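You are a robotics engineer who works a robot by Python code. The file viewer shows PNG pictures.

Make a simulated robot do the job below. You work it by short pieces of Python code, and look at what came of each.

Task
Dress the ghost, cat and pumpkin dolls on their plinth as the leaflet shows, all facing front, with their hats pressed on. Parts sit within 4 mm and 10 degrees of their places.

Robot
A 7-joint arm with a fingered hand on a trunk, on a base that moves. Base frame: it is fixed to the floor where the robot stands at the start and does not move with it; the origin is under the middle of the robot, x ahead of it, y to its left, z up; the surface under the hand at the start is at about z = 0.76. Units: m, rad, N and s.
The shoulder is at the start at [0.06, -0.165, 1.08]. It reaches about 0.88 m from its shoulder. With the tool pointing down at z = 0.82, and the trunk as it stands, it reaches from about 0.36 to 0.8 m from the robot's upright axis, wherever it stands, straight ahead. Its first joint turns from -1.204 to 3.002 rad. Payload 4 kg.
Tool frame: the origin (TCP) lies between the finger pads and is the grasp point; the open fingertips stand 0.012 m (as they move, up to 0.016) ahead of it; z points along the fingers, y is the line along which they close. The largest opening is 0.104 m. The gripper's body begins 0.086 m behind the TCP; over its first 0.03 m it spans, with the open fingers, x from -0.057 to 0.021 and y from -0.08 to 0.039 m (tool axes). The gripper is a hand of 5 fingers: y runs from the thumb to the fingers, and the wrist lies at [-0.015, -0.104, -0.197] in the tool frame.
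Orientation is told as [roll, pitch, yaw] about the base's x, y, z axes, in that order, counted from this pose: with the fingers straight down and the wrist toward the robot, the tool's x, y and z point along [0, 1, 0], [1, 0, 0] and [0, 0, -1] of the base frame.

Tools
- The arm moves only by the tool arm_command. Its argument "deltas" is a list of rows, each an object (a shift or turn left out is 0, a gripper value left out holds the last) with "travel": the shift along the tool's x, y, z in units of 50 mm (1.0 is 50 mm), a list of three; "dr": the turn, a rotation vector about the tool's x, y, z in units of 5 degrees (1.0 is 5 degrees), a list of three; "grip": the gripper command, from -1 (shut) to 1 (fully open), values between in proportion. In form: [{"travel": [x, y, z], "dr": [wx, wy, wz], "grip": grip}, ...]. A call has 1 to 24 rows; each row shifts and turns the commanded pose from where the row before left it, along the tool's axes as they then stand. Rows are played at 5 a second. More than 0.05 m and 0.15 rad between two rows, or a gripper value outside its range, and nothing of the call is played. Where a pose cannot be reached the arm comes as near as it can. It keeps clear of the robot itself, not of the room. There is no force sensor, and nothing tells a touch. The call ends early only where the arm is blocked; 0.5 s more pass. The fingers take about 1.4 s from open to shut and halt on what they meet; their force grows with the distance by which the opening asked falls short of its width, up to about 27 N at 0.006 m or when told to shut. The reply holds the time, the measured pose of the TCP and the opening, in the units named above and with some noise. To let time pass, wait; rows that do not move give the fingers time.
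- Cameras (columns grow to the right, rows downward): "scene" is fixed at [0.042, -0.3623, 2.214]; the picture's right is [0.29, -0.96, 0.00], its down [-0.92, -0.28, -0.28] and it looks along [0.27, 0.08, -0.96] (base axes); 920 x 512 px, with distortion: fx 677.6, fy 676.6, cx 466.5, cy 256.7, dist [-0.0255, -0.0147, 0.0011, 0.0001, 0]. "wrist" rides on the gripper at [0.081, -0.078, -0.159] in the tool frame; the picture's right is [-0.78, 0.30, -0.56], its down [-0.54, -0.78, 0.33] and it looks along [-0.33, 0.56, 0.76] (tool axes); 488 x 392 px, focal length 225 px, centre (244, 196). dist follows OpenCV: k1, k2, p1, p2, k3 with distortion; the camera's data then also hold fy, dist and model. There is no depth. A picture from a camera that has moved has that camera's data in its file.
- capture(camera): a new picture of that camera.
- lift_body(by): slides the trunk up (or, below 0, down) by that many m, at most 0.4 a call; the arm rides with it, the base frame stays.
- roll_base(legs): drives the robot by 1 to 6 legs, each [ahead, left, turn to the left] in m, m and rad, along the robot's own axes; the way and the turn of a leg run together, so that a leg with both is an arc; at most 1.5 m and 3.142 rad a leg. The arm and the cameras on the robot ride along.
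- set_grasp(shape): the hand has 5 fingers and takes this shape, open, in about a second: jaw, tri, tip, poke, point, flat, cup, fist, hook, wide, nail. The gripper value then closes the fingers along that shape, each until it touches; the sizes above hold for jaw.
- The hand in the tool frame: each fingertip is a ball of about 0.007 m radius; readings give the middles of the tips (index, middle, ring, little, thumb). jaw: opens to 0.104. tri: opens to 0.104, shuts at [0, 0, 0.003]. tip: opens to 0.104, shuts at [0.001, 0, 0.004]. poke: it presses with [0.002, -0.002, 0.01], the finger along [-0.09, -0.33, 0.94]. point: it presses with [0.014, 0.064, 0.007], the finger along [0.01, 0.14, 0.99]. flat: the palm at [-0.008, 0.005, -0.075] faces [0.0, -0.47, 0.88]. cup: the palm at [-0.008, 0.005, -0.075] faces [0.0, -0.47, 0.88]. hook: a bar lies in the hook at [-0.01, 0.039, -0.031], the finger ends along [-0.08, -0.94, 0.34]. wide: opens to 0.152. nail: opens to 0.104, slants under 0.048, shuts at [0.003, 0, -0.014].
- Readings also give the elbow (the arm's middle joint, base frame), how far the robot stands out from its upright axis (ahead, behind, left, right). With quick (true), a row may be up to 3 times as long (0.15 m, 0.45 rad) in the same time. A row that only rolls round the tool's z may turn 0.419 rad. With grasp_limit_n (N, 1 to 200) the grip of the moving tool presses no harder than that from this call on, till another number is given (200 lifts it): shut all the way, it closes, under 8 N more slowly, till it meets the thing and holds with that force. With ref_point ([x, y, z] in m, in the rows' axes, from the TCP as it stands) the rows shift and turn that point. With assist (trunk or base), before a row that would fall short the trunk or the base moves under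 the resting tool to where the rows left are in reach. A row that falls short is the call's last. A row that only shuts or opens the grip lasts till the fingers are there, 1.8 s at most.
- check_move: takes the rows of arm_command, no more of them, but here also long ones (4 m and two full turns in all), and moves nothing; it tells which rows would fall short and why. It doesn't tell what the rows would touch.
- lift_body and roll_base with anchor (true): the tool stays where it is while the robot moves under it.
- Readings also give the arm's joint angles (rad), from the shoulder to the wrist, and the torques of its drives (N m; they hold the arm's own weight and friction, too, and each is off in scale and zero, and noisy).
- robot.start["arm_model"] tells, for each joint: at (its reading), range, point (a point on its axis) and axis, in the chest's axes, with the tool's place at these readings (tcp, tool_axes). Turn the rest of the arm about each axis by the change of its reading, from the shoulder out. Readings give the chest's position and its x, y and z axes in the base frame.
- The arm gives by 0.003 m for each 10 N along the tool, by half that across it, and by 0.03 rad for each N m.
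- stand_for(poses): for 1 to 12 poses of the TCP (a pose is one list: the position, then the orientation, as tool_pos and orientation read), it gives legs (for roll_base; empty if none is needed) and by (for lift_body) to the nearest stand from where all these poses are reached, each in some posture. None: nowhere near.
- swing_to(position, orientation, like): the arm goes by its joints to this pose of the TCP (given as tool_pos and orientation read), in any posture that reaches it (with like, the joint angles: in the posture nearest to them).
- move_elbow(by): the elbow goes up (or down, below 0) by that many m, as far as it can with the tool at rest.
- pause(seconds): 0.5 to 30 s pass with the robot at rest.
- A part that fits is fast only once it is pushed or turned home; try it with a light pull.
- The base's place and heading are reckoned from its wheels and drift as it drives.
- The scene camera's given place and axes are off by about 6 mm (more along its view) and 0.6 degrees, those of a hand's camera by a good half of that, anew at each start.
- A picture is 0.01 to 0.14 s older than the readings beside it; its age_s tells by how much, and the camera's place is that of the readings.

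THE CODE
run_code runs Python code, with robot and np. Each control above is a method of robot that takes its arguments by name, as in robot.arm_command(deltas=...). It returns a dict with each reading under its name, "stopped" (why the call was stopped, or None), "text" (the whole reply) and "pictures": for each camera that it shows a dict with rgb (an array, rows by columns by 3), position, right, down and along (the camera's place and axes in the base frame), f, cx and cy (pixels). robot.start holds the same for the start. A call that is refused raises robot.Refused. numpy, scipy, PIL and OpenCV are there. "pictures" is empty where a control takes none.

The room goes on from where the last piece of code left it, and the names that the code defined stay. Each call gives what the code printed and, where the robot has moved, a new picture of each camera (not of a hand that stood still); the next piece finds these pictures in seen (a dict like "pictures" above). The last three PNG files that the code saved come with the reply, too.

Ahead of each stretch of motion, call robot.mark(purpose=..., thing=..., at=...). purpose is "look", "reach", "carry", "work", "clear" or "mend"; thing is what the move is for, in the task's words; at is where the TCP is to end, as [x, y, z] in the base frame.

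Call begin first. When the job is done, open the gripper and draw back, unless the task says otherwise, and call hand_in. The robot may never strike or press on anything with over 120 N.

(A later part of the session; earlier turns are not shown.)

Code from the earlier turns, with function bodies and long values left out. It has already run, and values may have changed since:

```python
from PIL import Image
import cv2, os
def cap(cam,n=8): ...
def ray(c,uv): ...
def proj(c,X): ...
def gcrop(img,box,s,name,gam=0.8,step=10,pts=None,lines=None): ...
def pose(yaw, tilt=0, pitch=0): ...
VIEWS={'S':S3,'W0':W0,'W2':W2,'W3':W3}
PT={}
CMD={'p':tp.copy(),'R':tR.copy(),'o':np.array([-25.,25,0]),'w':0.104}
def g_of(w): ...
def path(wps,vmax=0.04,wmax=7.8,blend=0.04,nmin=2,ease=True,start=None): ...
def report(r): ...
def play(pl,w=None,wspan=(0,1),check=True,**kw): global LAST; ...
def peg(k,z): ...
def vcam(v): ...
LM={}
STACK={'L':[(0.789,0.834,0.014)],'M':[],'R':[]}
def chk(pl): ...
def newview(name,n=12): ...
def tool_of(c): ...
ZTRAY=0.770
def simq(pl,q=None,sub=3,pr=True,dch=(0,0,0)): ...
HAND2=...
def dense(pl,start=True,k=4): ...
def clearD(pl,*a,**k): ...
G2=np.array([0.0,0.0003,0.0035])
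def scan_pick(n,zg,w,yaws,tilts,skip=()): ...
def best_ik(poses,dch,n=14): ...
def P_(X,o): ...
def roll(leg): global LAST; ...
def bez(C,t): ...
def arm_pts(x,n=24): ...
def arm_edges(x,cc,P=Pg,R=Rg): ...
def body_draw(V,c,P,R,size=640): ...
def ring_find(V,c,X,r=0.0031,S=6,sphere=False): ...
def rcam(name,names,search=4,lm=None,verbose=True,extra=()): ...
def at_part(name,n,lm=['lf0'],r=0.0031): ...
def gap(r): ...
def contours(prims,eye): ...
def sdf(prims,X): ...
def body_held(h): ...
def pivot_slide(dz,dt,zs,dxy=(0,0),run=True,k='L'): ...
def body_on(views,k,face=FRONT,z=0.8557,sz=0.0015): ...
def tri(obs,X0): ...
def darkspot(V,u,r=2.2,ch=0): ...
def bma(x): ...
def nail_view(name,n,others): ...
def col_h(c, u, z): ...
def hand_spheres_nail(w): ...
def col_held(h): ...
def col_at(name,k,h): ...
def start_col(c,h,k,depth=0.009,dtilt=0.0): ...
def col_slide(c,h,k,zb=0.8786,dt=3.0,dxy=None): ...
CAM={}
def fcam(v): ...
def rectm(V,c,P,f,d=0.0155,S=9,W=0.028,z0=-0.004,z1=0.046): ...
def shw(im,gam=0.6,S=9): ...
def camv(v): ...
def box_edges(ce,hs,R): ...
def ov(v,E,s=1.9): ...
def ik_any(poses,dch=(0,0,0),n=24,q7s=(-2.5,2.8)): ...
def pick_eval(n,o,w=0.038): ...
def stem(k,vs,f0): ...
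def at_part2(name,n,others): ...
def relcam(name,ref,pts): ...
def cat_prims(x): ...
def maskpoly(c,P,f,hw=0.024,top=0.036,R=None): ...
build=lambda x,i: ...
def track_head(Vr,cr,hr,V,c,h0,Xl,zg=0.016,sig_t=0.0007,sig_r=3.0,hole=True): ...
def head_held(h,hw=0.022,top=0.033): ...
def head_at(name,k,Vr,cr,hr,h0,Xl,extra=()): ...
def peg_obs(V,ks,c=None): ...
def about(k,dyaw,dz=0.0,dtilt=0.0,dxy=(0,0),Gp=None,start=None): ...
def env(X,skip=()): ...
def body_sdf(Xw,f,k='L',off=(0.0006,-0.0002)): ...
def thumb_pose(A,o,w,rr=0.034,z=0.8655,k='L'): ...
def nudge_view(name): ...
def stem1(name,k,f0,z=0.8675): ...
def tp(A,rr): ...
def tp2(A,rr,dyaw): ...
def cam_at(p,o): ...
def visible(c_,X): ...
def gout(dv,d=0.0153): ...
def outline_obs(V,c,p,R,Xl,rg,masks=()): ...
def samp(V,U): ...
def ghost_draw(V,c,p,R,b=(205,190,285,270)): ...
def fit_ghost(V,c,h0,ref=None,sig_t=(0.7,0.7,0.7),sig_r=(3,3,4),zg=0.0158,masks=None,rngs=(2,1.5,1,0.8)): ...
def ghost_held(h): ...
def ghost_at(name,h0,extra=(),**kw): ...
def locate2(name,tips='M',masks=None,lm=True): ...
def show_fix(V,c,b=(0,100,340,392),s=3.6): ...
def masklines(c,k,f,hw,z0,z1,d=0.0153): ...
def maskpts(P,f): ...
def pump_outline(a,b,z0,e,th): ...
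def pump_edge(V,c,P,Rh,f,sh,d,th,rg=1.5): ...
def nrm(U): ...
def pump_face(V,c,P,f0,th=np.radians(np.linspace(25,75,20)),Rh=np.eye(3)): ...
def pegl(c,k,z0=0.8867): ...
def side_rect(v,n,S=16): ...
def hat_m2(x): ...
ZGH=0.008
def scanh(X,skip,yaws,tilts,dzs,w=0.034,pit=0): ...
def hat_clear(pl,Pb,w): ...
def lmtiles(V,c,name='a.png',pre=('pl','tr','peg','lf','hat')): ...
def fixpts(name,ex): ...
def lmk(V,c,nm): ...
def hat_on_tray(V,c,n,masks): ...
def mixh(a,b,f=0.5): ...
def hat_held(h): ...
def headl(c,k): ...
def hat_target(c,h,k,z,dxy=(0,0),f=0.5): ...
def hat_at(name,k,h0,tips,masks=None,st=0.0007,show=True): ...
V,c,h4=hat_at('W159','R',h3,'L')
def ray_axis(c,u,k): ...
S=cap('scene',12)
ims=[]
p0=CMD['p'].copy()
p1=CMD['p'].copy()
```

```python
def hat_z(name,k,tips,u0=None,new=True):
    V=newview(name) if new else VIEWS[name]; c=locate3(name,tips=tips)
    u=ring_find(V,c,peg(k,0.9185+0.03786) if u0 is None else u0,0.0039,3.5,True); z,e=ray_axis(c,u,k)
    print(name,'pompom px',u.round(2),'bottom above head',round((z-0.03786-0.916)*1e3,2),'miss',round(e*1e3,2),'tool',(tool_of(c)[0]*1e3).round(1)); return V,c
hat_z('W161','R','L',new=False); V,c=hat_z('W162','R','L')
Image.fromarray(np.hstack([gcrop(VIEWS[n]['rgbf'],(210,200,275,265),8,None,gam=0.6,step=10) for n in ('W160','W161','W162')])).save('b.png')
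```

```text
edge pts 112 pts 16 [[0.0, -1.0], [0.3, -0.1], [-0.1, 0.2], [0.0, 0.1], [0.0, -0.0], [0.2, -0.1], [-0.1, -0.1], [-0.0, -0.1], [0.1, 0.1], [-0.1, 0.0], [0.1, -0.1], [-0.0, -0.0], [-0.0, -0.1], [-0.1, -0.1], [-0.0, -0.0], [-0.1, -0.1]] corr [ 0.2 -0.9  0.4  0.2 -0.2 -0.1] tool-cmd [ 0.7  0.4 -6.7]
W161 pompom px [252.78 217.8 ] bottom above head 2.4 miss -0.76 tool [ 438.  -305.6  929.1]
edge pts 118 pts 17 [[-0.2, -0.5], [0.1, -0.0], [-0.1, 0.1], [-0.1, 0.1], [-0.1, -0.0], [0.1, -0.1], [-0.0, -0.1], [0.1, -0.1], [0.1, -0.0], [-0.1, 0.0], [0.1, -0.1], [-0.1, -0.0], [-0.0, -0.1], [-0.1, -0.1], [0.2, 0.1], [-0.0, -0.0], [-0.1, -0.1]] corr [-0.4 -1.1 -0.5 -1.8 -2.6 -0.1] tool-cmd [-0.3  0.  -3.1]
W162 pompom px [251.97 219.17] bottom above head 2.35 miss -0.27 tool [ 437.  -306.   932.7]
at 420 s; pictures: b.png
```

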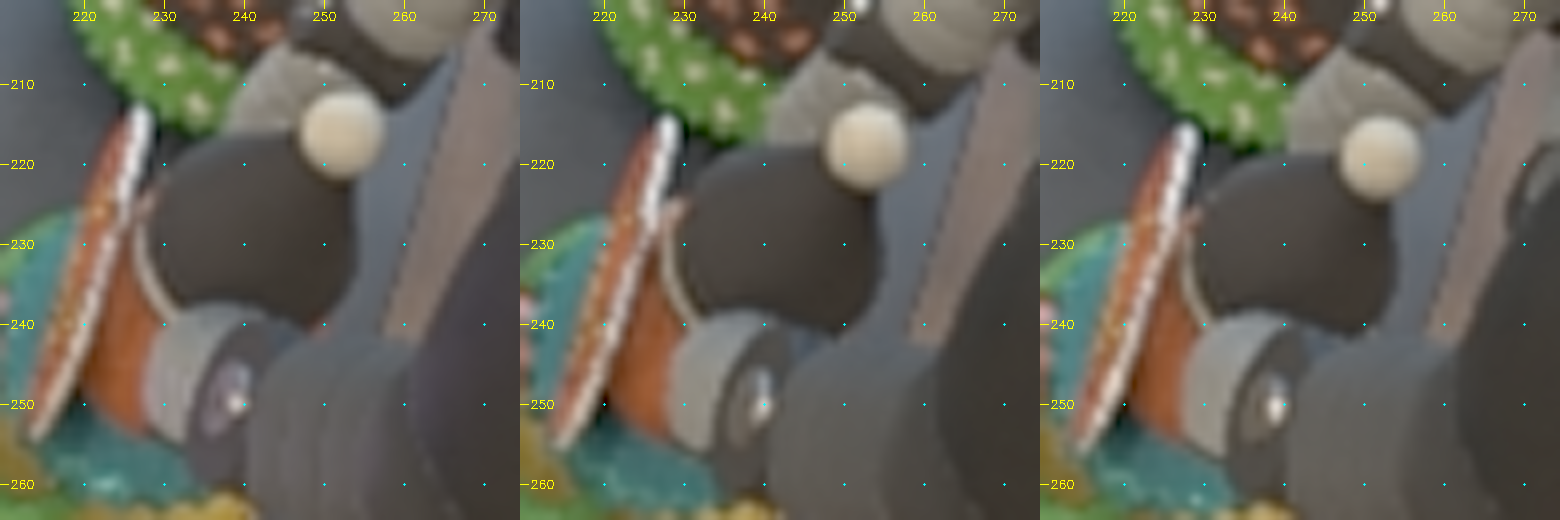

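```python
robot.mark(purpose='work',thing='black hat',at=[0.4357,-0.3055,0.960])
r=robot.arm_command(deltas=[{'grip':g_of(0.030)}],grasp_limit_n=20); LAST=r; CMD['w']=0.030; report(r)
oP=np.array([80.3,1.0,0.0]); pTop=peg('R',0.9563+0.0087+0.006)-pose(*oP)@G2-np.array([0.0002,0.0003,-0.0017])
p0=CMD['p'].copy(); o0=CMD['o'].copy()
p1,o1=about('R',0,dz=0.012); p2,o2=about('R',0,dz=0.028,dtilt=-7)
pl=[(p1,o1),(p2,o2),(pTop+[0,0,-0.001],(o2+oP)/2-[0,3,0]),(pTop,oP)]
print([(p.round(4),np.round(o,1)) for p,o in pl]); print(hat_clear(dense(pl),peg('R',0.9184),0.030))
r=play(pl)
r=robot.arm_command(deltas=[{'grip':-1}],grasp_limit_n=20); LAST=r; CMD['w']=0.0; report(r)
```

```text
t 421.6 stopped None pos [ 0.4375 -0.3039  0.9338] err mm [ 0.2  2.1 -2. ] rot err mrad [-5.  6. -8.] w 0.0301 
  q [1.573, 0.955, -1.957, 1.922, 2.101, -0.808, -0.684] elbow [0.3074, -0.6528, 1.2388] tq [17.07, -0.62, 7.23, 1.53, 0.72, 0.49, 0.0] tips [0.0, 0.0229, 0.004] [0.0, -0.0227, 0.0023] trunk [-0.737, 0.173]
[(array([ 0.4373, -0.306 ,  0.9478]), array([80.4, 16.7,  0.5])), (array([ 0.4369, -0.3059,  0.9639]), array([80.4,  9.7,  0.5])), (array([ 0.4353, -0.3056,  0.9752]), array([80.4,  2.4,  0.2])), (array([ 0.4353, -0.3056,  0.9762]), array([80.3,  1. ,  0. ]))]
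[(3.6, 'itip'), (4.2, 'ttip'), (7.2, 'curl'), (15.6, 'thumb')]
t 422.8 stopped None pos [ 0.4368 -0.3029  0.9759] err mm [ 1.5  2.7 -0.3] rot err mrad [-3.  9. -8.] w 0.0298 
  q [1.756, 1.044, -2.023, 2.162, 1.787, -0.684, -0.459] elbow [0.281, -0.6703, 1.2694] tq [14.54, -1.27, 7.13, 0.62, 0.47, 0.91, -0.01] tips [0.0, 0.0229, 0.004] [0.0, -0.0227, 0.0023] trunk [-0.737, 0.173]
t 424.5 stopped None pos [ 0.4365 -0.3029  0.9757] err mm [ 1.2  2.7 -0.5] rot err mrad [-2. 13. -7.] w 0.0 
  q [1.756, 1.044, -2.023, 2.162, 1.791, -0.686, -0.461] elbow [0.281, -0.6703, 1.2694] tq [15.32, -1.25, 6.91, 1.13, 0.38, 1.01, 0.03] tips [0.0009, 0.005, 0.005] [-0.0003, -0.0073, 0.0031] trunk [-0.737, 0.173]
at 424 s; pictures: scene, wrist
```

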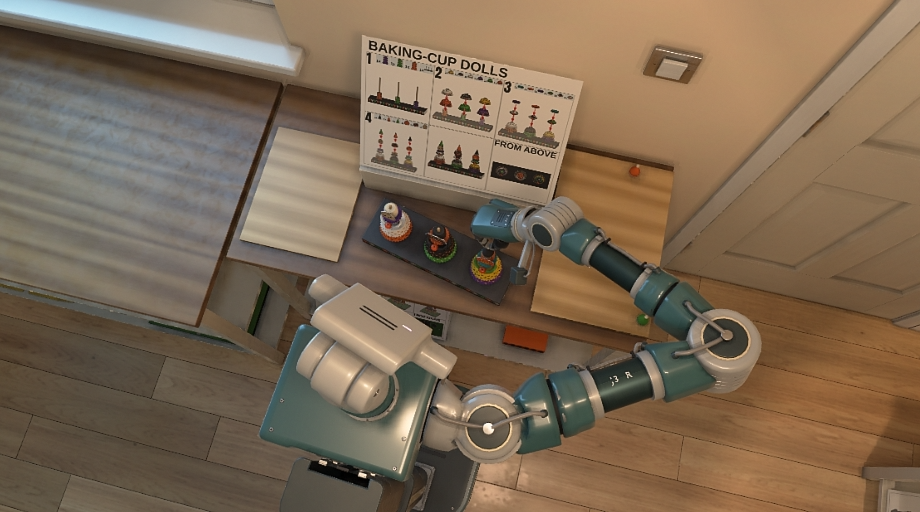

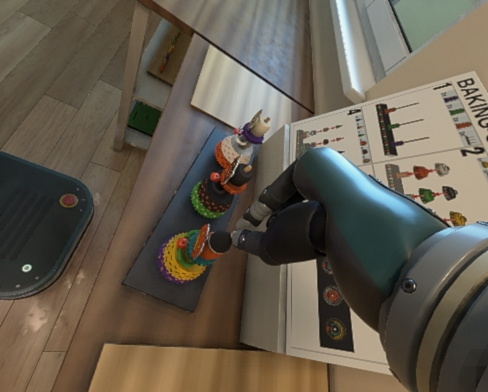

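```python
V,c=hat_z('W163','R','L')
pt,Rt=tool_of(c); ft=np.array(LAST['fingertips']); mid=pt+Rt@((ft[0]+ft[4])/2); print('tips mid minus pompom',((mid-peg('R',0.9563))*1e3).round(1),ft[[0,4]])
gcrop(V['rgbf'],(195,195,285,285),9,'b.png',gam=0.6,step=10)
```

```text
edge pts 111 pts 15 [[-0.0, 0.0], [0.0, 0.0], [-0.0, 0.0], [0.1, 0.0], [0.0, -0.0], [0.1, -0.1], [-0.0, 0.1], [0.0, 0.1], [0.2, 0.0], [-0.2, -0.0], [-0.4, 0.0], [0.3, -0.1], [-0.1, -0.1], [0.0, -0.0], [0.1, -0.0]] corr [-0.4 -0.6  0.7 -0.2  3.5 -2.3] tool-cmd [-0.2  1.  -1. ]
W163 pompom px [234.15 236.23] bottom above head 2.27 miss -0.55 tool [ 435.1 -304.5  975.2]
tips mid minus pompom [-1.  -0.6 14.9] [[ 0.0009  0.005   0.005 ]
 [-0.0003 -0.0073  0.0031]]
at 424 s; pictures: b.png
```

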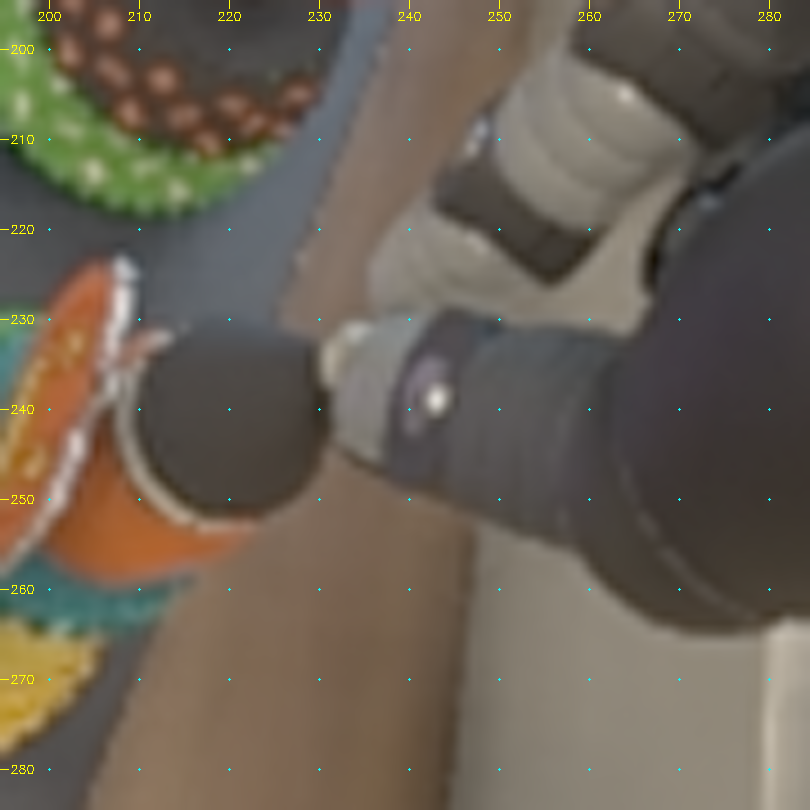

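```python
p0=CMD['p'].copy(); VA,cA=V,c
r=play([(p0+[0.0011,0.0002,-z],CMD['o'].copy()) for z in (0.003,0.0055,0.008,0.0105)])
```

```text
t 425.8 stopped None pos [ 0.4374 -0.3023  0.9678] err mm [1.  3.1 2.1] rot err mrad [-5.  6. -8.] w 0.0 
  q [1.738, 1.035, -2.028, 2.152, 1.768, -0.674, -0.459] elbow [0.2819, -0.6675, 1.2631] tq [11.87, -1.24, 4.53, -0.08, -0.14, -0.1, -0.09] tips [0.0033, 0.0018, 0.0026] [-0.0043, -0.0047, 0.0029] trunk [-0.737, 0.173]
at 426 s; pictures: scene, wrist
```

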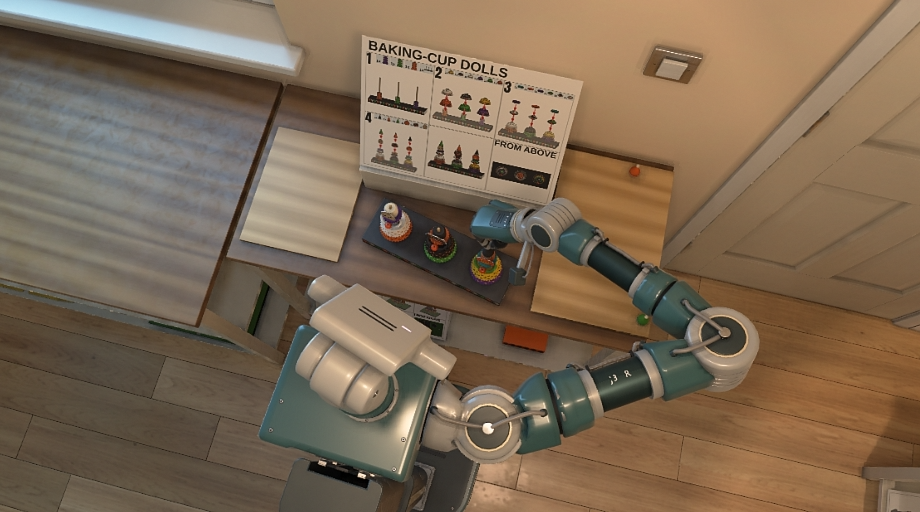

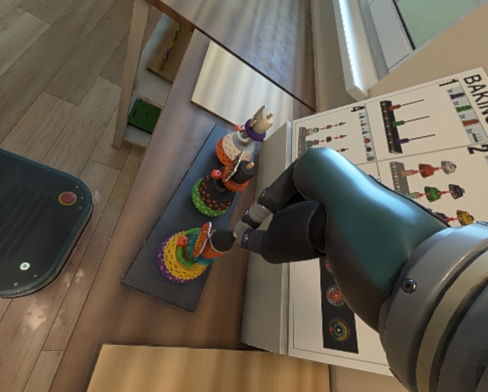

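```python
def stripe(name,k,show=None):
    cc=CAM[name]; Vv=VIEWS[name]; P=peg(k,0.916); dv=cc['position']-P; az=np.arctan2(dv[1],dv[0]); S_=16
    A=az+np.radians(np.arange(-90,90,0.4)); Z=np.arange(0.018,-0.012,-1e-3/S_); AA,ZZ=np.meshgrid(A,Z)
    Xw=P+np.stack([0.0117*np.cos(AA),0.0117*np.sin(AA),ZZ],-1); U=proj(cc,Xw.reshape(-1,3)).reshape(*AA.shape,2).astype(np.float32)
    im=cv2.remap(Vv['rgbf'],U[...,0],U[...,1],cv2.INTER_CUBIC); b=im[:,175:275,2].mean(1); m=(Z>-0.001)&(Z<0.013); w=np.clip(b-(b[m].max()*0.6+b[m].min()*0.4),0,None)*m
    print(name,'stripe centre above head',round(float((w*Z).sum()/w.sum())*1e3,2))
    im=(255*(np.clip(im*1.3,0,255)/255)**0.7).astype(np.uint8).copy()
    for z in range(-10,18,2): cv2.putText(im,str(z),(0,int((18-z)*S_)+4),0,0.4,(255,255,0),1); [cv2.circle(im,(x_,int((18-z)*S_)),1,(0,255,255),-1) for x_ in (125,225,325)]
    return im
V=newview('W164'); c=locate3('W164',tips='L')
pt,Rt=tool_of(c); ft=np.array(LAST['fingertips']); mid=pt+Rt@((ft[0]+ft[4])/2); print('tips mid minus pompom',((mid-peg('R',0.9563))*1e3).round(1),ft[[0,4]])
Image.fromarray(np.hstack([stripe('W163','R'),stripe('W164','R'),gcrop(V['rgbf'],(200,205,280,265),8,None,gam=0.6,step=10)])).save('b.png')
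```

```text
edge pts 99 pts 17 [[-0.4, 0.2], [-0.1, 0.0], [0.1, 0.1], [-0.0, 0.0], [0.1, -0.0], [-0.0, 0.1], [0.1, -0.1], [-0.0, 0.1], [-0.1, 0.1], [0.1, 0.1], [-0.3, 0.1], [0.1, -0.0], [0.1, -0.2], [-0.2, -0.0], [-0.1, 0.1], [0.0, -0.1], [0.1, 0.0]] corr [-0.1 -0.1 -0.1  0.8  1.9 -2.7] tool-cmd [0.1 1.7 1.6]
tips mid minus pompom [ 1.1 -0.2  8.2] [[ 0.0033  0.0018  0.0026]
 [-0.0043 -0.0047  0.0029]]
W163 stripe centre above head 8.15
W164 stripe centre above head 8.05
at 426 s; pictures: b.png
```

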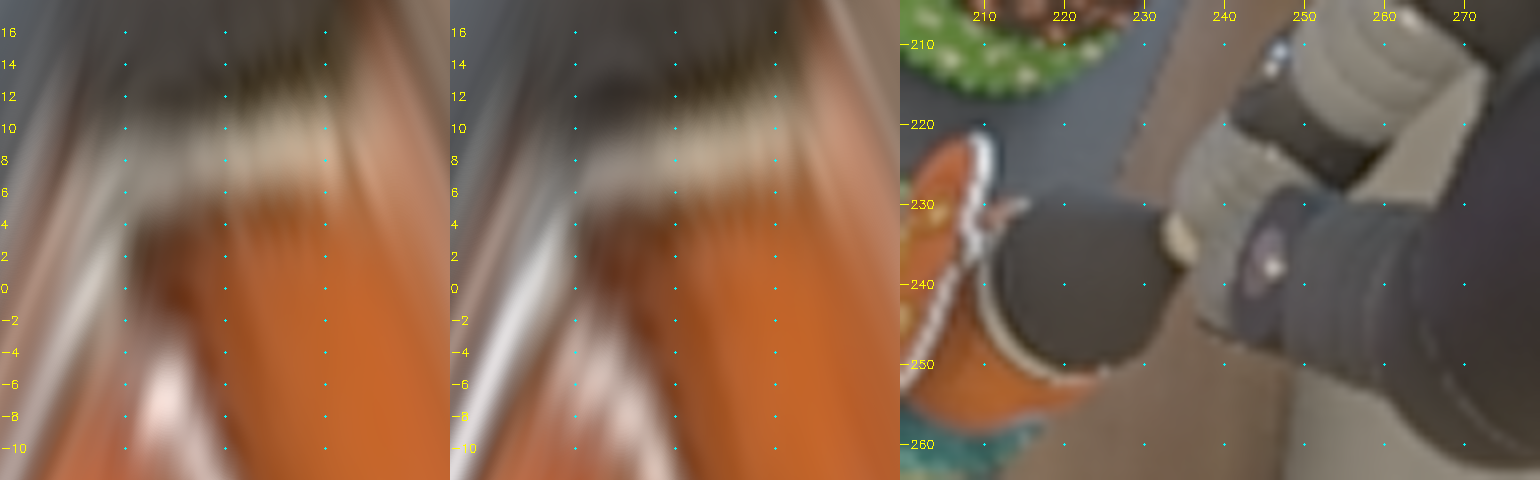

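```python
p0=CMD['p'].copy()
r=play([(p0+[-0.0005,-0.0003,-z],CMD['o'].copy()) for z in (0.002,0.0045,0.007)],grasp_limit_n=10)
```

```text
t 426.6 stopped None pos [ 0.4369 -0.3004  0.9655] err mm [1.  5.3 6.8] rot err mrad [-1.  1. -7.] w 0.0 
  q [1.728, 1.035, -2.026, 2.15, 1.763, -0.661, -0.463] elbow [0.2794, -0.6696, 1.2632] tq [6.61, -1.06, -0.06, -1.86, -1.28, -1.74, -0.31] tips [0.0019, 0.0003, 0.0031] [-0.0028, -0.0079, 0.0038] trunk [-0.737, 0.173]
at 427 s; pictures: scene, wrist
```

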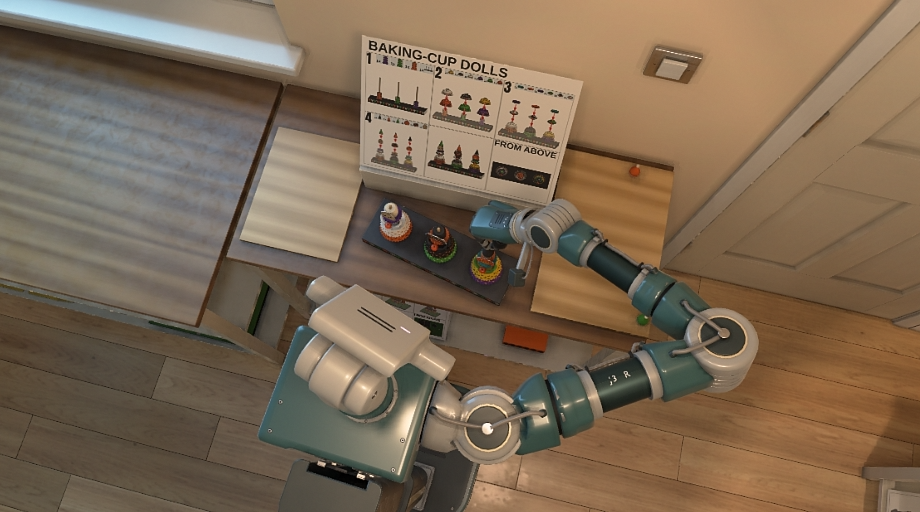

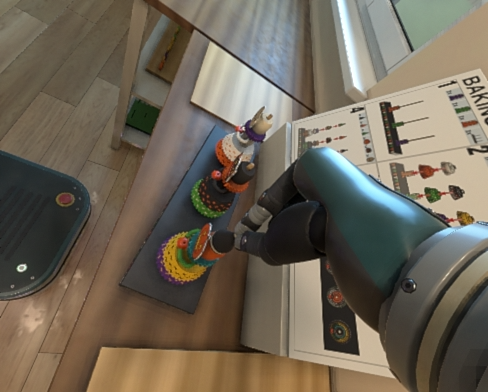

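```python
V=newview('W165'); c=locate3('W165',tips='L')
pt,Rt=tool_of(c); ft=np.array(LAST['fingertips']); mid=pt+Rt@((ft[0]+ft[4])/2); print('tips mid minus pompom',((mid-peg('R',0.9563))*1e3).round(1),ft[[0,4]])
Image.fromarray(np.hstack([stripe('W164','R'),stripe('W165','R'),gcrop(V['rgbf'],(200,205,280,265),8,None,gam=0.6,step=10)])).save('b.png')
```

```text
edge pts 110 pts 18 [[-0.2, -0.0], [-0.0, 0.0], [0.1, 0.1], [0.1, -0.0], [0.1, -0.0], [-0.0, 0.1], [0.1, -0.1], [-0.0, 0.1], [-0.1, 0.1], [0.1, 0.1], [0.0, 0.1], [0.2, -0.0], [-0.2, -0.1], [-0.1, -0.1], [-0.2, 0.1], [-0.1, -0.1], [0.1, -0.0], [0.1, -0.1]] corr [ 0.7  0.1  0.3 -0.2  2.3 -2.3] tool-cmd [0.1 3.3 7.3]
tips mid minus pompom [ 0.2 -1.2  6.2] [[ 0.0019  0.0003  0.0031]
 [-0.0028 -0.0079  0.0038]]
W164 stripe centre above head 8.05
W165 stripe centre above head 8.22
at 427 s; pictures: b.png
```

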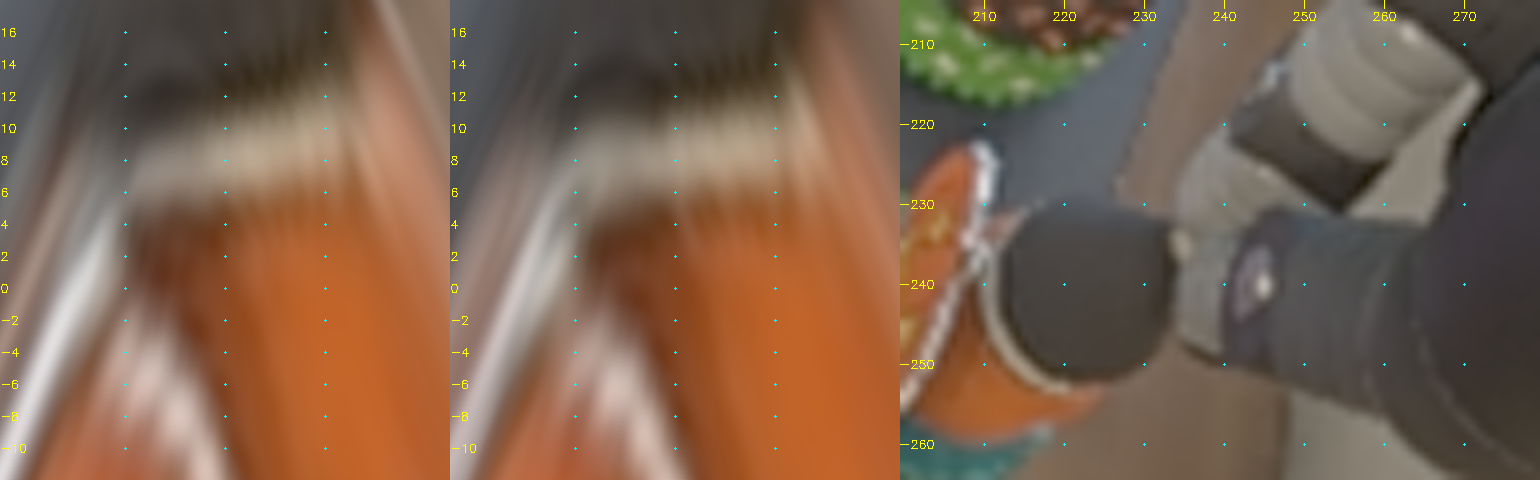

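```python
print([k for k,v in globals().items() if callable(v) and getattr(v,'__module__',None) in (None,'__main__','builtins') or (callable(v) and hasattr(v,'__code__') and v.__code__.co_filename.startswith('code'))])
print({k:PT[k].round(3).tolist() for k in ('lf0','lf1','lf20','lf38','lf40')}, LM['lf0'][2])
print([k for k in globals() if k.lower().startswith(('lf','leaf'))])
```

```text
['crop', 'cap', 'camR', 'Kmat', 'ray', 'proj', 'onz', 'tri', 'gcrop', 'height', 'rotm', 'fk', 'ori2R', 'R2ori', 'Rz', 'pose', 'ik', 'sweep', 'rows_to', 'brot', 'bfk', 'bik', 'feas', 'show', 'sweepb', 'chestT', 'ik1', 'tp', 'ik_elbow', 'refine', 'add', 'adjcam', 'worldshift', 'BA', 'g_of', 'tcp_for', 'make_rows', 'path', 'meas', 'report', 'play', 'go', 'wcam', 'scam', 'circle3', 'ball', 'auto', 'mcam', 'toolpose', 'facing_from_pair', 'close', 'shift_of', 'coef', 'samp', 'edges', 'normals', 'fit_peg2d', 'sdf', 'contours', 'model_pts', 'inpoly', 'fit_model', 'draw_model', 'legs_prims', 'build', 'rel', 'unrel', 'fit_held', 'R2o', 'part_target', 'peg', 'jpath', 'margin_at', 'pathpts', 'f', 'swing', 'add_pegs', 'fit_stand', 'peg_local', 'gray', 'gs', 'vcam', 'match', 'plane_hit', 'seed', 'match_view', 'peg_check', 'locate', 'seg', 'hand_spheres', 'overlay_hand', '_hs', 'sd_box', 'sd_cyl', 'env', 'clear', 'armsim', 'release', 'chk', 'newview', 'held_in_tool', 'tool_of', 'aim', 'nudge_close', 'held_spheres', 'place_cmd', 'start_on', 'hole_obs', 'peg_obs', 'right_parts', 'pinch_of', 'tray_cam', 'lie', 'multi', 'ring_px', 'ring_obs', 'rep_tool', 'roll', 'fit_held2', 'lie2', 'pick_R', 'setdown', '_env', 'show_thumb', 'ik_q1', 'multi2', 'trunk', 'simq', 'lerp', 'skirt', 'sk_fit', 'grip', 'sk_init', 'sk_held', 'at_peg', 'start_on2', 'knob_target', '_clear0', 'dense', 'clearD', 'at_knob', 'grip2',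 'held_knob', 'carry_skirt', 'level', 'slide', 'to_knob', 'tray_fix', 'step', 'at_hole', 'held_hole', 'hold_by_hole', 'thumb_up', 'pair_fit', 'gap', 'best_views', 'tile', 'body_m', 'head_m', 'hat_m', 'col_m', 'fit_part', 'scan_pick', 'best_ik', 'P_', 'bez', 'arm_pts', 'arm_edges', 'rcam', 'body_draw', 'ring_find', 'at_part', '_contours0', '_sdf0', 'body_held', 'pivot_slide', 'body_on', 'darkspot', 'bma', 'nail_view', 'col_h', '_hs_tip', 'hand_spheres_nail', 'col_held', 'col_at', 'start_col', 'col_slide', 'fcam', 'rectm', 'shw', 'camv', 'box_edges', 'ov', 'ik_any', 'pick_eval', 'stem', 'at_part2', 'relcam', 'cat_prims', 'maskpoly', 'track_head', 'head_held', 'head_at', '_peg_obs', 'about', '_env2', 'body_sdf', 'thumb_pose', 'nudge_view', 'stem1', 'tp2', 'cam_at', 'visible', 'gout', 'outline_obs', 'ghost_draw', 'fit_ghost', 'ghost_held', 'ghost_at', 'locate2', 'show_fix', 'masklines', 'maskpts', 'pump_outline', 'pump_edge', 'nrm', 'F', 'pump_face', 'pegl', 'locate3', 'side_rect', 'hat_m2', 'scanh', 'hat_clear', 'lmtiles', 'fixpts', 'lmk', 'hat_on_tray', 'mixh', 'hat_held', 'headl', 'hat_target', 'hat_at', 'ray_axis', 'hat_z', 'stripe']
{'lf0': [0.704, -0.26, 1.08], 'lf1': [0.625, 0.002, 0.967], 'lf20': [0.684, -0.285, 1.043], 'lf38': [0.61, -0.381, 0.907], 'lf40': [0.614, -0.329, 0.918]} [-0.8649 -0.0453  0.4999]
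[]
at 427 s; pictures: none, as the robot has not moved
```

```python
nL=np.array(LM['lf0'][2]); Ls=np.array([PT['lf%d'%i] for i in range(41) if 'lf%d'%i in PT]); C0=Ls.mean(0)
eu=np.cross([0,0,1.],nL); eu/=np.linalg.norm(eu); ev=np.cross(nL,eu); print(eu,ev,((Ls-C0)@nL*1e3).round(1))
def lrect(V,c,u0,u1,v0,v1,s=4000):
    us=np.arange(u0,u1,1/s); vs=np.arange(v1,v0,-1/s); U,W=np.meshgrid(us,vs); X=C0+U[...,None]*eu+W[...,None]*ev
    Q=proj(c,X.reshape(-1,3)).reshape(*U.shape,2).astype(np.float32); return cv2.remap(V['rgbf'],Q[...,0],Q[...,1],cv2.INTER_CUBIC)
Image.fromarray(np.clip(lrect(VIEWS['S145'],vcam('S145'),-0.25,0.3,-0.2,0.15,2000),0,255).astype(np.uint8)).save('a.png')
```

```text
[ 0.0524 -0.9986  0.    ] [0.4992 0.0262 0.8661] [-0.1 -0.  -0.  -0.1  0.1 -0.1  0.1 -0.1  0.  -0.   0.1 -0.1 -0.   0.   0.  -0.1 -0.  -0.1 -0.   0.1 -0.  -0.   0.   0.1  0.   0.1 -0.1  0.1 -0.   0.1 -0.1
 -0.1 -0.1 -0.  -0.   0.   0.1  0.1  0.1  0.1  0.1]
at 427 s; pictures: a.png
```

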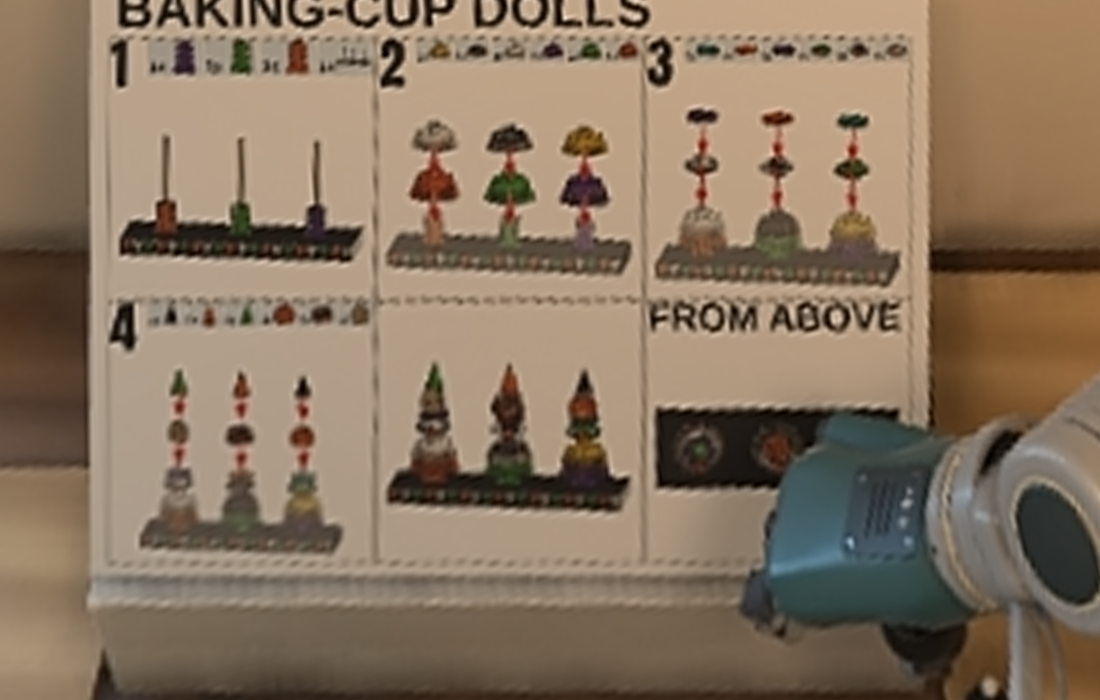

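```python
def lpt(u,v): return C0+u*eu+v*ev
def rank(u,v,half=0.02):
    out=[]
    for nm in VIEWS:
        if nm[0]=='S': continue
        cc=CAM.get(nm) or vcam(nm); X=np.array([lpt(u,v-half),lpt(u,v+half),lpt(u-0.01,v),lpt(u+0.01,v)])
        if ((X-cc['position'])@cc['along']).min()<0.04: continue
        U=proj(cc,X)
        if not((U[:,0]>2)&(U[:,0]<486)&(U[:,1]>2)&(U[:,1]<390)).all(): continue
        if max(cv2.pointPolygonTest(np.array(HAND2,np.float32),(float(a),float(b)),True) for a,b in U)>-2: continue
        out.append((round(float(np.linalg.norm(U[1]-U[0])/2/half/1000),2),round(float(np.linalg.norm(U[3]-U[2])/20),2),nm))
    return sorted(out)[::-1]
for u in (-0.033,0.005,0.042): print(u,rank(u,-0.06,0.03)[:10])
ims=[]
for _,_,nm in rank(0.042,-0.06,0.03)[:4]:
    im=lrect(VIEWS[nm],CAM.get(nm) or vcam(nm),-0.062,0.07,-0.112,-0.022,6000); im=(255*(np.clip(im*1.2,0,255)/255)**0.75).astype(np.uint8).copy(); cv2.putText(im,nm,(5,20),0,0.7,(255,0,0),2); ims.append(im)
Image.fromarray(np.vstack([np.hstack(ims[:2]),np.hstack(ims[2:])])).save('a.png')
```

```text
-0.033 [(1.41, 1.06, 'W51'), (1.36, 0.99, 'W46'), (1.21, 0.98, 'W75'), (1.17, 0.77, 'W91'), (1.16, 0.76, 'W90'), (1.15, 0.85, 'W68'), (1.14, 0.84, 'W67'), (1.11, 0.77, 'W114'), (1.09, 1.01, 'W118'), (1.09, 0.93, 'W99')]
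0.005 [(1.52, 1.21, 'W51'), (1.31, 0.91, 'W46'), (1.26, 1.01, 'W119'), (1.13, 0.85, 'W83'), (1.09, 0.94, 'W99'), (1.09, 0.94, 'W98'), (1.09, 0.76, 'W68'), (1.08, 0.87, 'W107'), (1.08, 0.75, 'W67'), (1.08, 0.64, 'W91')]
0.042 [(1.34, 0.97, 'W59'), (1.26, 0.84, 'W46'), (1.17, 0.87, 'W119'), (1.16, 0.9, 'W83'), (1.09, 0.89, 'W107'), (1.08, 0.88, 'W106'), (1.05, 0.89, 'W124'), (1.04, 0.68, 'W68'), (1.03, 0.68, 'W67'), (1.01, 0.55, 'W91')]
at 427 s; pictures: a.png
```

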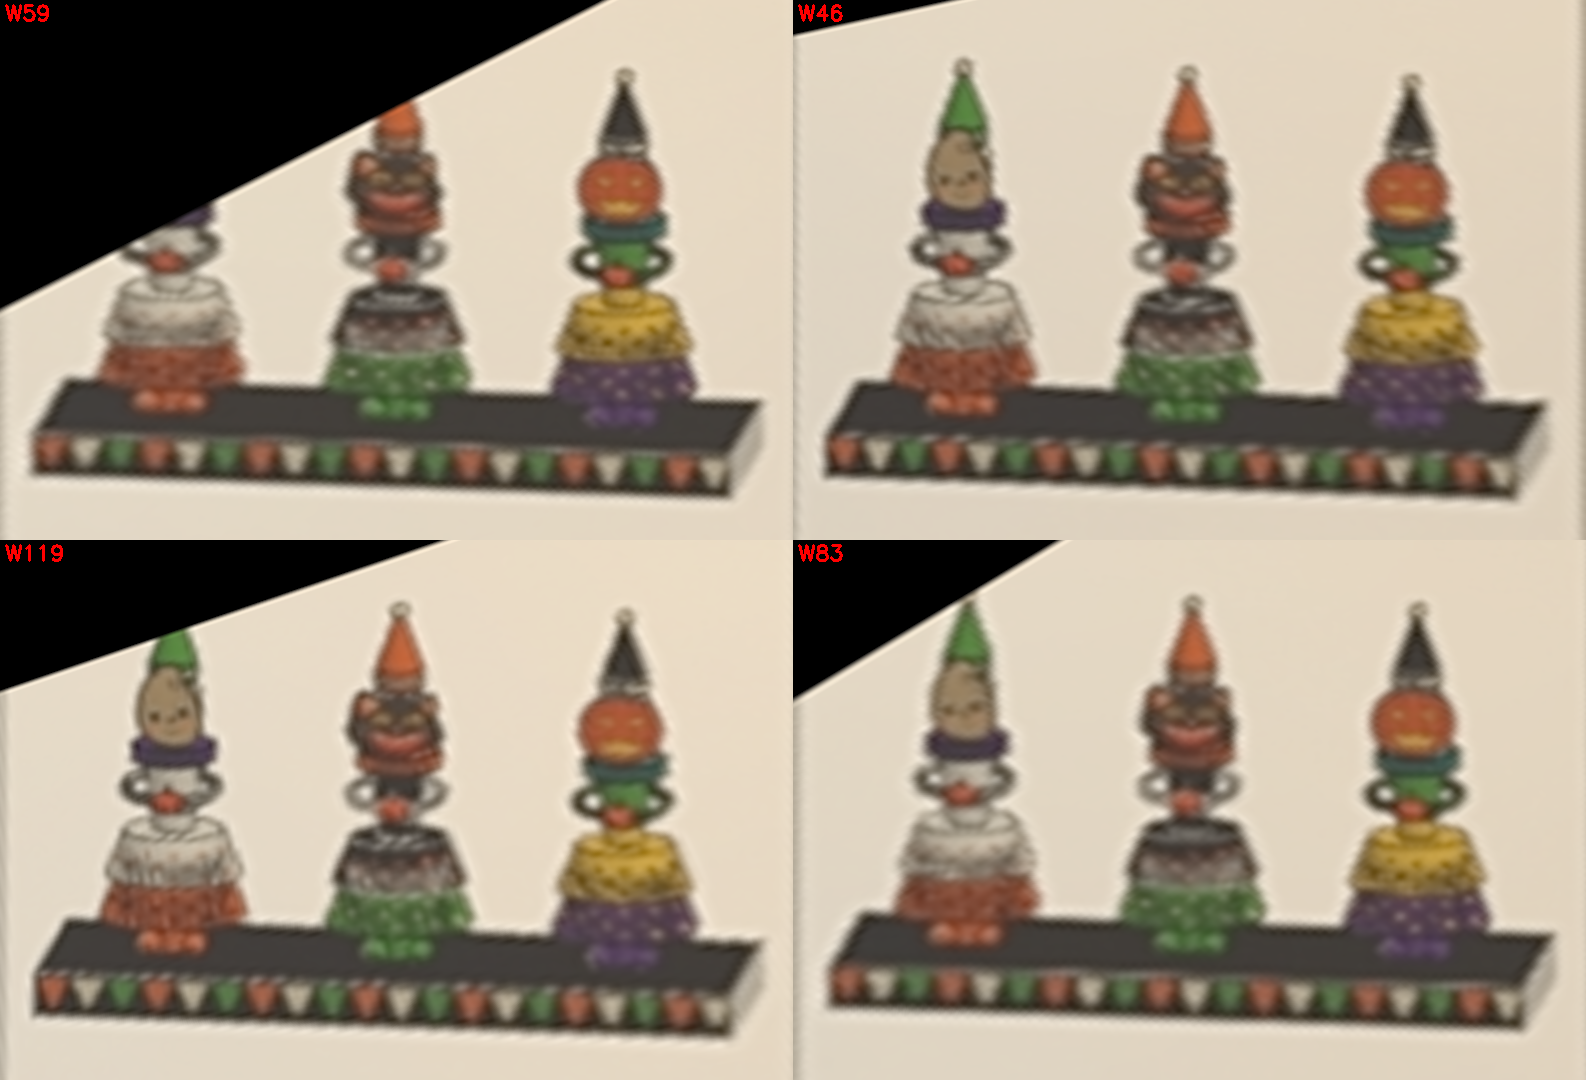

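```python
Lw=np.linalg.norm(PT['plFR']-PT['plFL']); Dp=np.linalg.norm(PT['plBR']-PT['plFR']); print(Lw,Dp,PT['plFL'][2],np.linalg.norm(PT['pegR']-PT['pegM']))
# register and average the rectified views
def stack(names,box,s=6000):
    ref=None; acc=0; wsum=0
    for nm in names:
        Vv=VIEWS[nm]; cc=CAM.get(nm) or vcam(nm); im=lrect(Vv,cc,*box,s)
        ok=np.ones(Vv['rgbf'].shape[:2],np.float32); cv2.fillPoly(ok,[np.array(HAND2,np.int32)],0); ok=cv2.erode(ok,np.ones((5,5)),borderValue=0,borderType=cv2.BORDER_CONSTANT)
        m=(lrect({'rgbf':ok},cc,*box,s)>0.99).astype(np.float32)
        im=im/np.percentile(im[m>0],80,axis=0)*220; g=im.mean(2).astype(np.float32)
        if ref is None: ref=g; W=np.eye(2,3,dtype=np.float32)
        else:
            W=np.eye(2,3,dtype=np.float32); _,W=cv2.findTransformECC(ref,g,W,cv2.MOTION_AFFINE,(3,80,1e-5),(m*255).astype(np.uint8),9); print(nm,W.round(4).tolist())
        fl=cv2.INTER_LINEAR+cv2.WARP_INVERSE_MAP; acc=acc+cv2.warpAffine(im*m[...,None],W,g.shape[::-1],flags=fl); wsum=wsum+cv2.warpAffine(m,W,g.shape[::-1],flags=fl)
    return acc/np.maximum(wsum,1e-3)[...,None]
ST=stack(['W46','W59','W119','W83','W51','W107'],(-0.062,0.07,-0.112,-0.022))
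gcrop(ST,(0,40,792,520),2,'a.png',gam=0.9,step=0); gcrop(ST,(550,50,710,300),5,'b.png',gam=0.9,step=10)
```

```text
0.3378405562404062 0.10757225070765891 0.7835662643560891 0.10992695387238649
W59 [[1.009600043296814, -0.0024999999441206455, 0.47360000014305115], [0.000699999975040555, 1.0084999799728394, -5.778800010681152]]
W119 [[1.0082999467849731, -0.0013000000035390258, 2.0123000144958496], [0.0003000000142492354, 1.0068000555038452, -4.7845001220703125]]
W83 [[1.0048999786376953, -0.0003000000142492354, 3.2111001014709473], [-0.00039999998989515007, 1.0029000043869019, -10.513299942016602]]
W51 [[1.0029000043869019, 0.0007999999797903001, 0.883400022983551], [-0.0010000000474974513, 1.0003000497817993, -8.744000434875488]]
W107 [[1.0096999406814575, -0.0027000000700354576, -6.5335001945495605], [0.0017000000225380063, 1.006100058555603, -6.554299831390381]]
at 427 s; pictures: a.png, b.png
```

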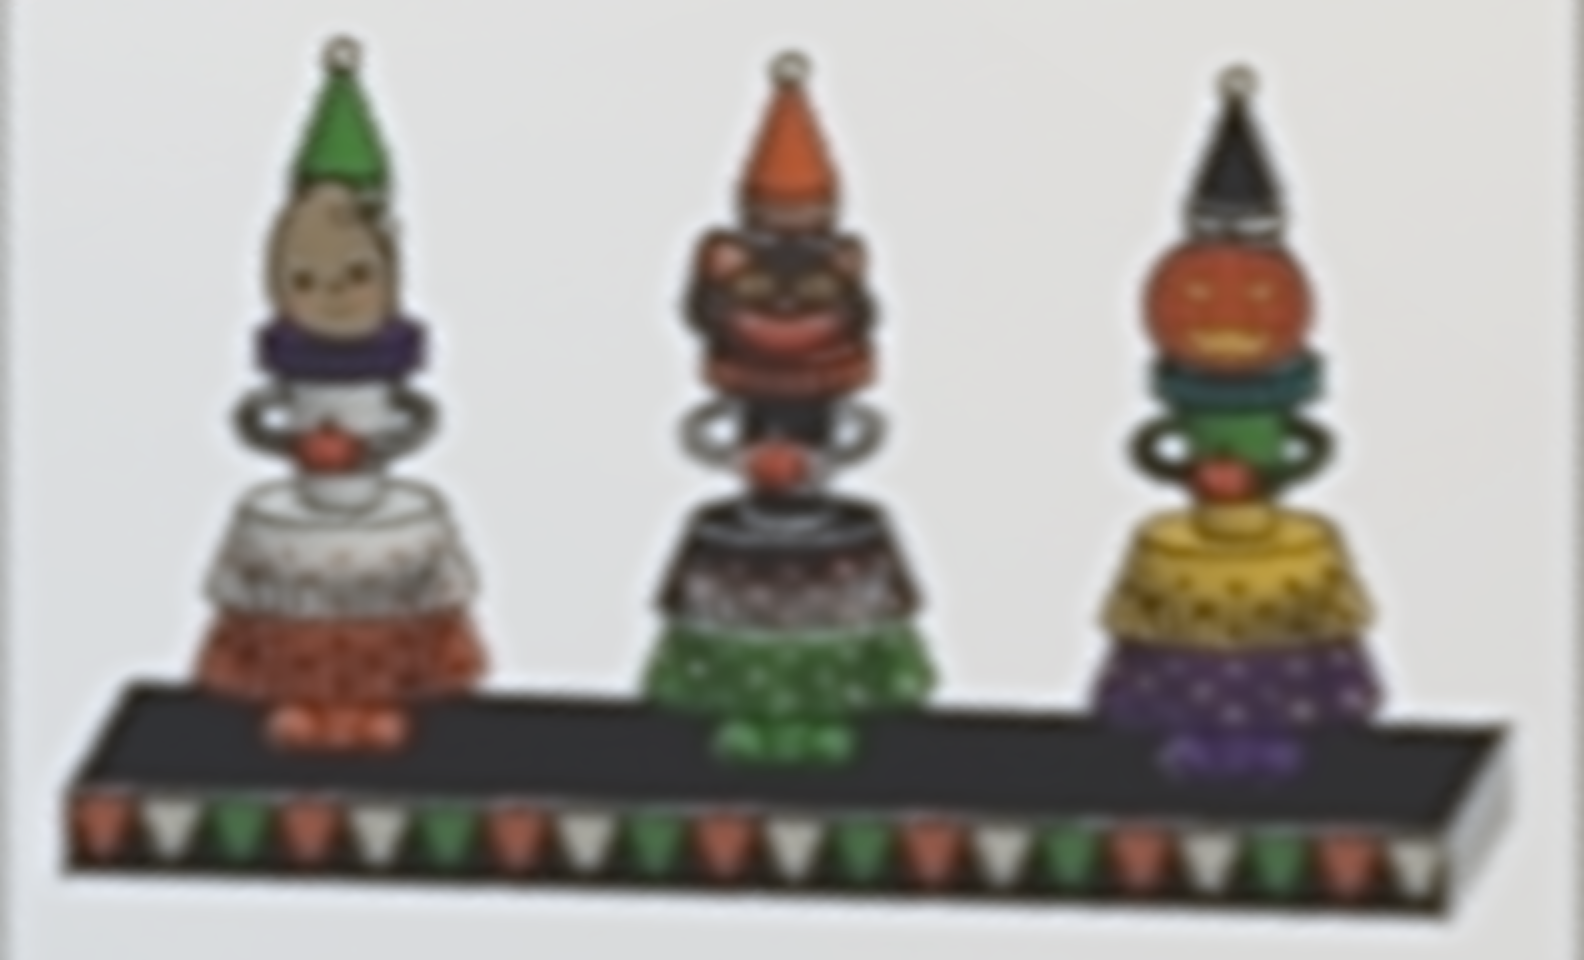

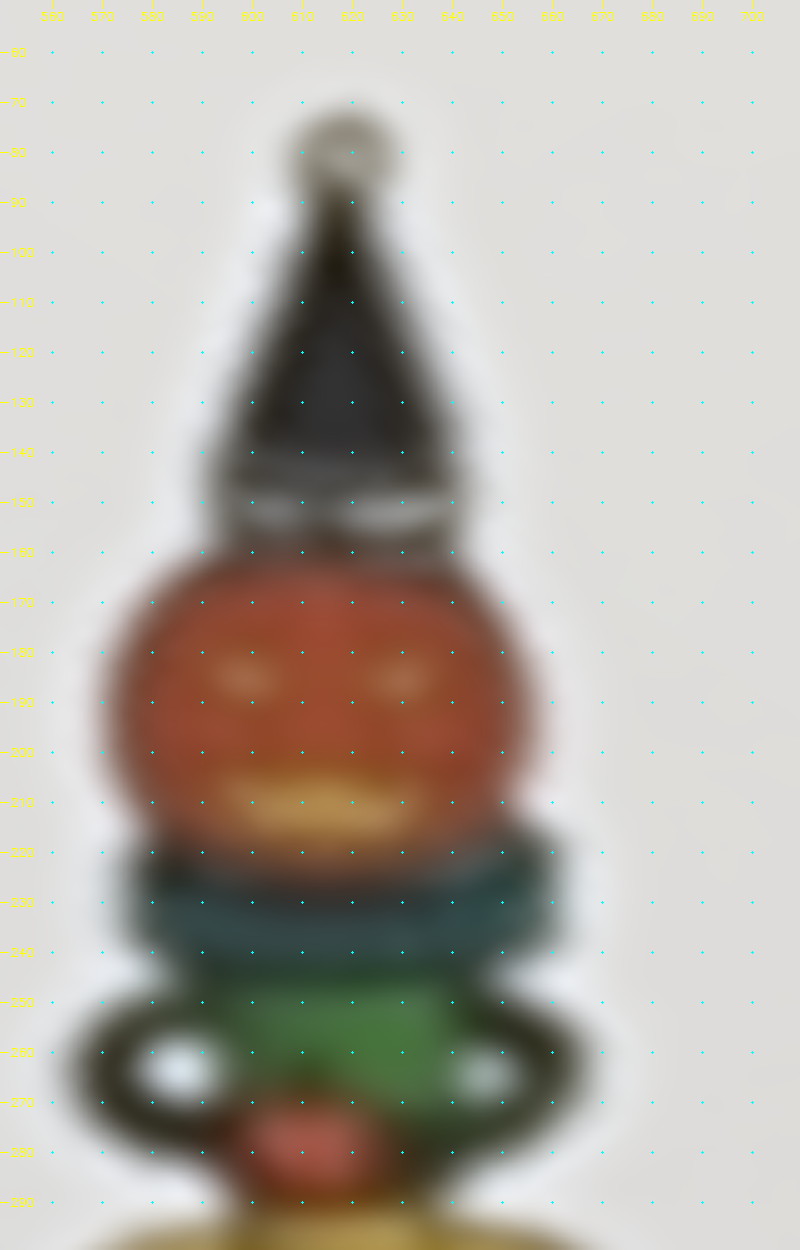

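```python
STACK['R']+=[(0.916,0.928,0.0118),(0.928,0.940,0.0105),(0.940,0.9602,0.0065)]
print(PT['trayNR'],PT['trayNL'])
scanh(np.r_[PT['hat_g'][:2],ZTRAY+ZGH],('hat_g','table'),(60,70,80,90),(15,),(0,0.02,0.04,0.06))
oG=np.array([80.3,16,0]); XG=np.r_[PT['hat_g'][:2],ZTRAY]; pG=XG+[0,0,ZGH]-pose(*oG)@G2-np.array([-0.001,0,-0.001]); hovG=pG+[0,0,0.02]
p0=CMD['p'].copy(); o0=CMD['o'].copy()
pl=path([(p0+[0,-0.001,0.036],o0),((0.432,-0.45,0.96),(80.3,7,0)),(pG+[0,0.012,0.09],(80.3,15,0)),(pG+[0,0,0.048],oG),(hovG,oG)],vmax=0.04,blend=0.03)
for p,o in pl: print(p.round(3),o.round(1))
clearD(pl,0.02,skip=('hat_g',),thr=0.03); chk(pl); print(hat_clear(dense(pl)[-25:],XG,0.036)); q=simq(pl)
```

```text
[ 0.3935 -0.678   0.7677] [ 0.3807 -0.4219  0.7677]
  t 15 y   60  mg 0.33 q7 -1.48 []
  t 15 y   70  mg 0.40 q7 -1.59 []
  t 15 y   80  mg 0.44 q7 -1.76 []
  t 15 y   90  mg 0.44 q7 -1.90 []
[ 0.436 -0.306  0.978] [80.3  1.   0. ]
[ 0.435 -0.339  0.987] [80.3  2.4  0. ]
[ 0.434 -0.378  0.978] [80.3  4.   0. ]
[ 0.433 -0.416  0.968] [80.3  5.6  0. ]
[ 0.432 -0.453  0.957] [80.3  7.1  0. ]
[ 0.431 -0.49   0.942] [80.3  8.6  0. ]
[ 0.431 -0.526  0.927] [80.3 10.1  0. ]
[ 0.431 -0.562  0.911] [80.3 11.5  0. ]
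[ 0.43  -0.597  0.895] [80.3 13.   0. ]
[ 0.43  -0.633  0.878] [80.3 14.4  0. ]
[ 0.429 -0.655  0.847] [80.3 15.6  0. ]
[ 0.429 -0.66   0.816] [80.3 16.   0. ]
[ 0.429 -0.66   0.802] [80.3 16.   0. ]
clearance mm: [(3, 'dollR', 'itip', 1), (21, 'table', 'ttip', 52), (23, 'pegR', 'itip', 0), (27, 'maskR', 'ttip', 0)]
13 rows: every row is in reach
[(11.6, 'ttip'), (12.2, 'itip'), (14.2, 'curl'), (20.2, 'thumb')]
[ 1.75  1.07 -2.01  2.15  1.81 -0.7  -0.51] 0.0
[ 1.75  1.16 -1.98  2.13  1.92 -0.78 -0.65] 0.0
[ 1.73  1.24 -1.98  2.08  2.01 -0.85 -0.8 ] 0.0
[ 1.71  1.31 -1.98  2.01  2.08 -0.92 -0.95] 0.0
[ 1.69  1.35 -1.99  1.93  2.14 -0.99 -1.08] 0.0
[ 1.66  1.38 -2.    1.83  2.2  -1.05 -1.2 ] 0.0
[ 1.62  1.39 -2.01  1.72  2.25 -1.11 -1.32] 0.0
[ 1.58  1.38 -2.02  1.59  2.31 -1.16 -1.44] 0.0
[ 1.54  1.35 -2.03  1.44  2.36 -1.23 -1.56] 0.0
[ 1.48  1.31 -2.03  1.28  2.42 -1.3  -1.67] 0.0
[ 1.38  1.23 -2.04  1.11  2.49 -1.32 -1.79] 0.0
[ 1.29  1.17 -2.03  1.    2.55 -1.32 -1.87] 0.0
[ 1.25  1.14 -2.03  0.96  2.58 -1.31 -1.9 ] 0.0
at 427 s; pictures: scene, wrist
```

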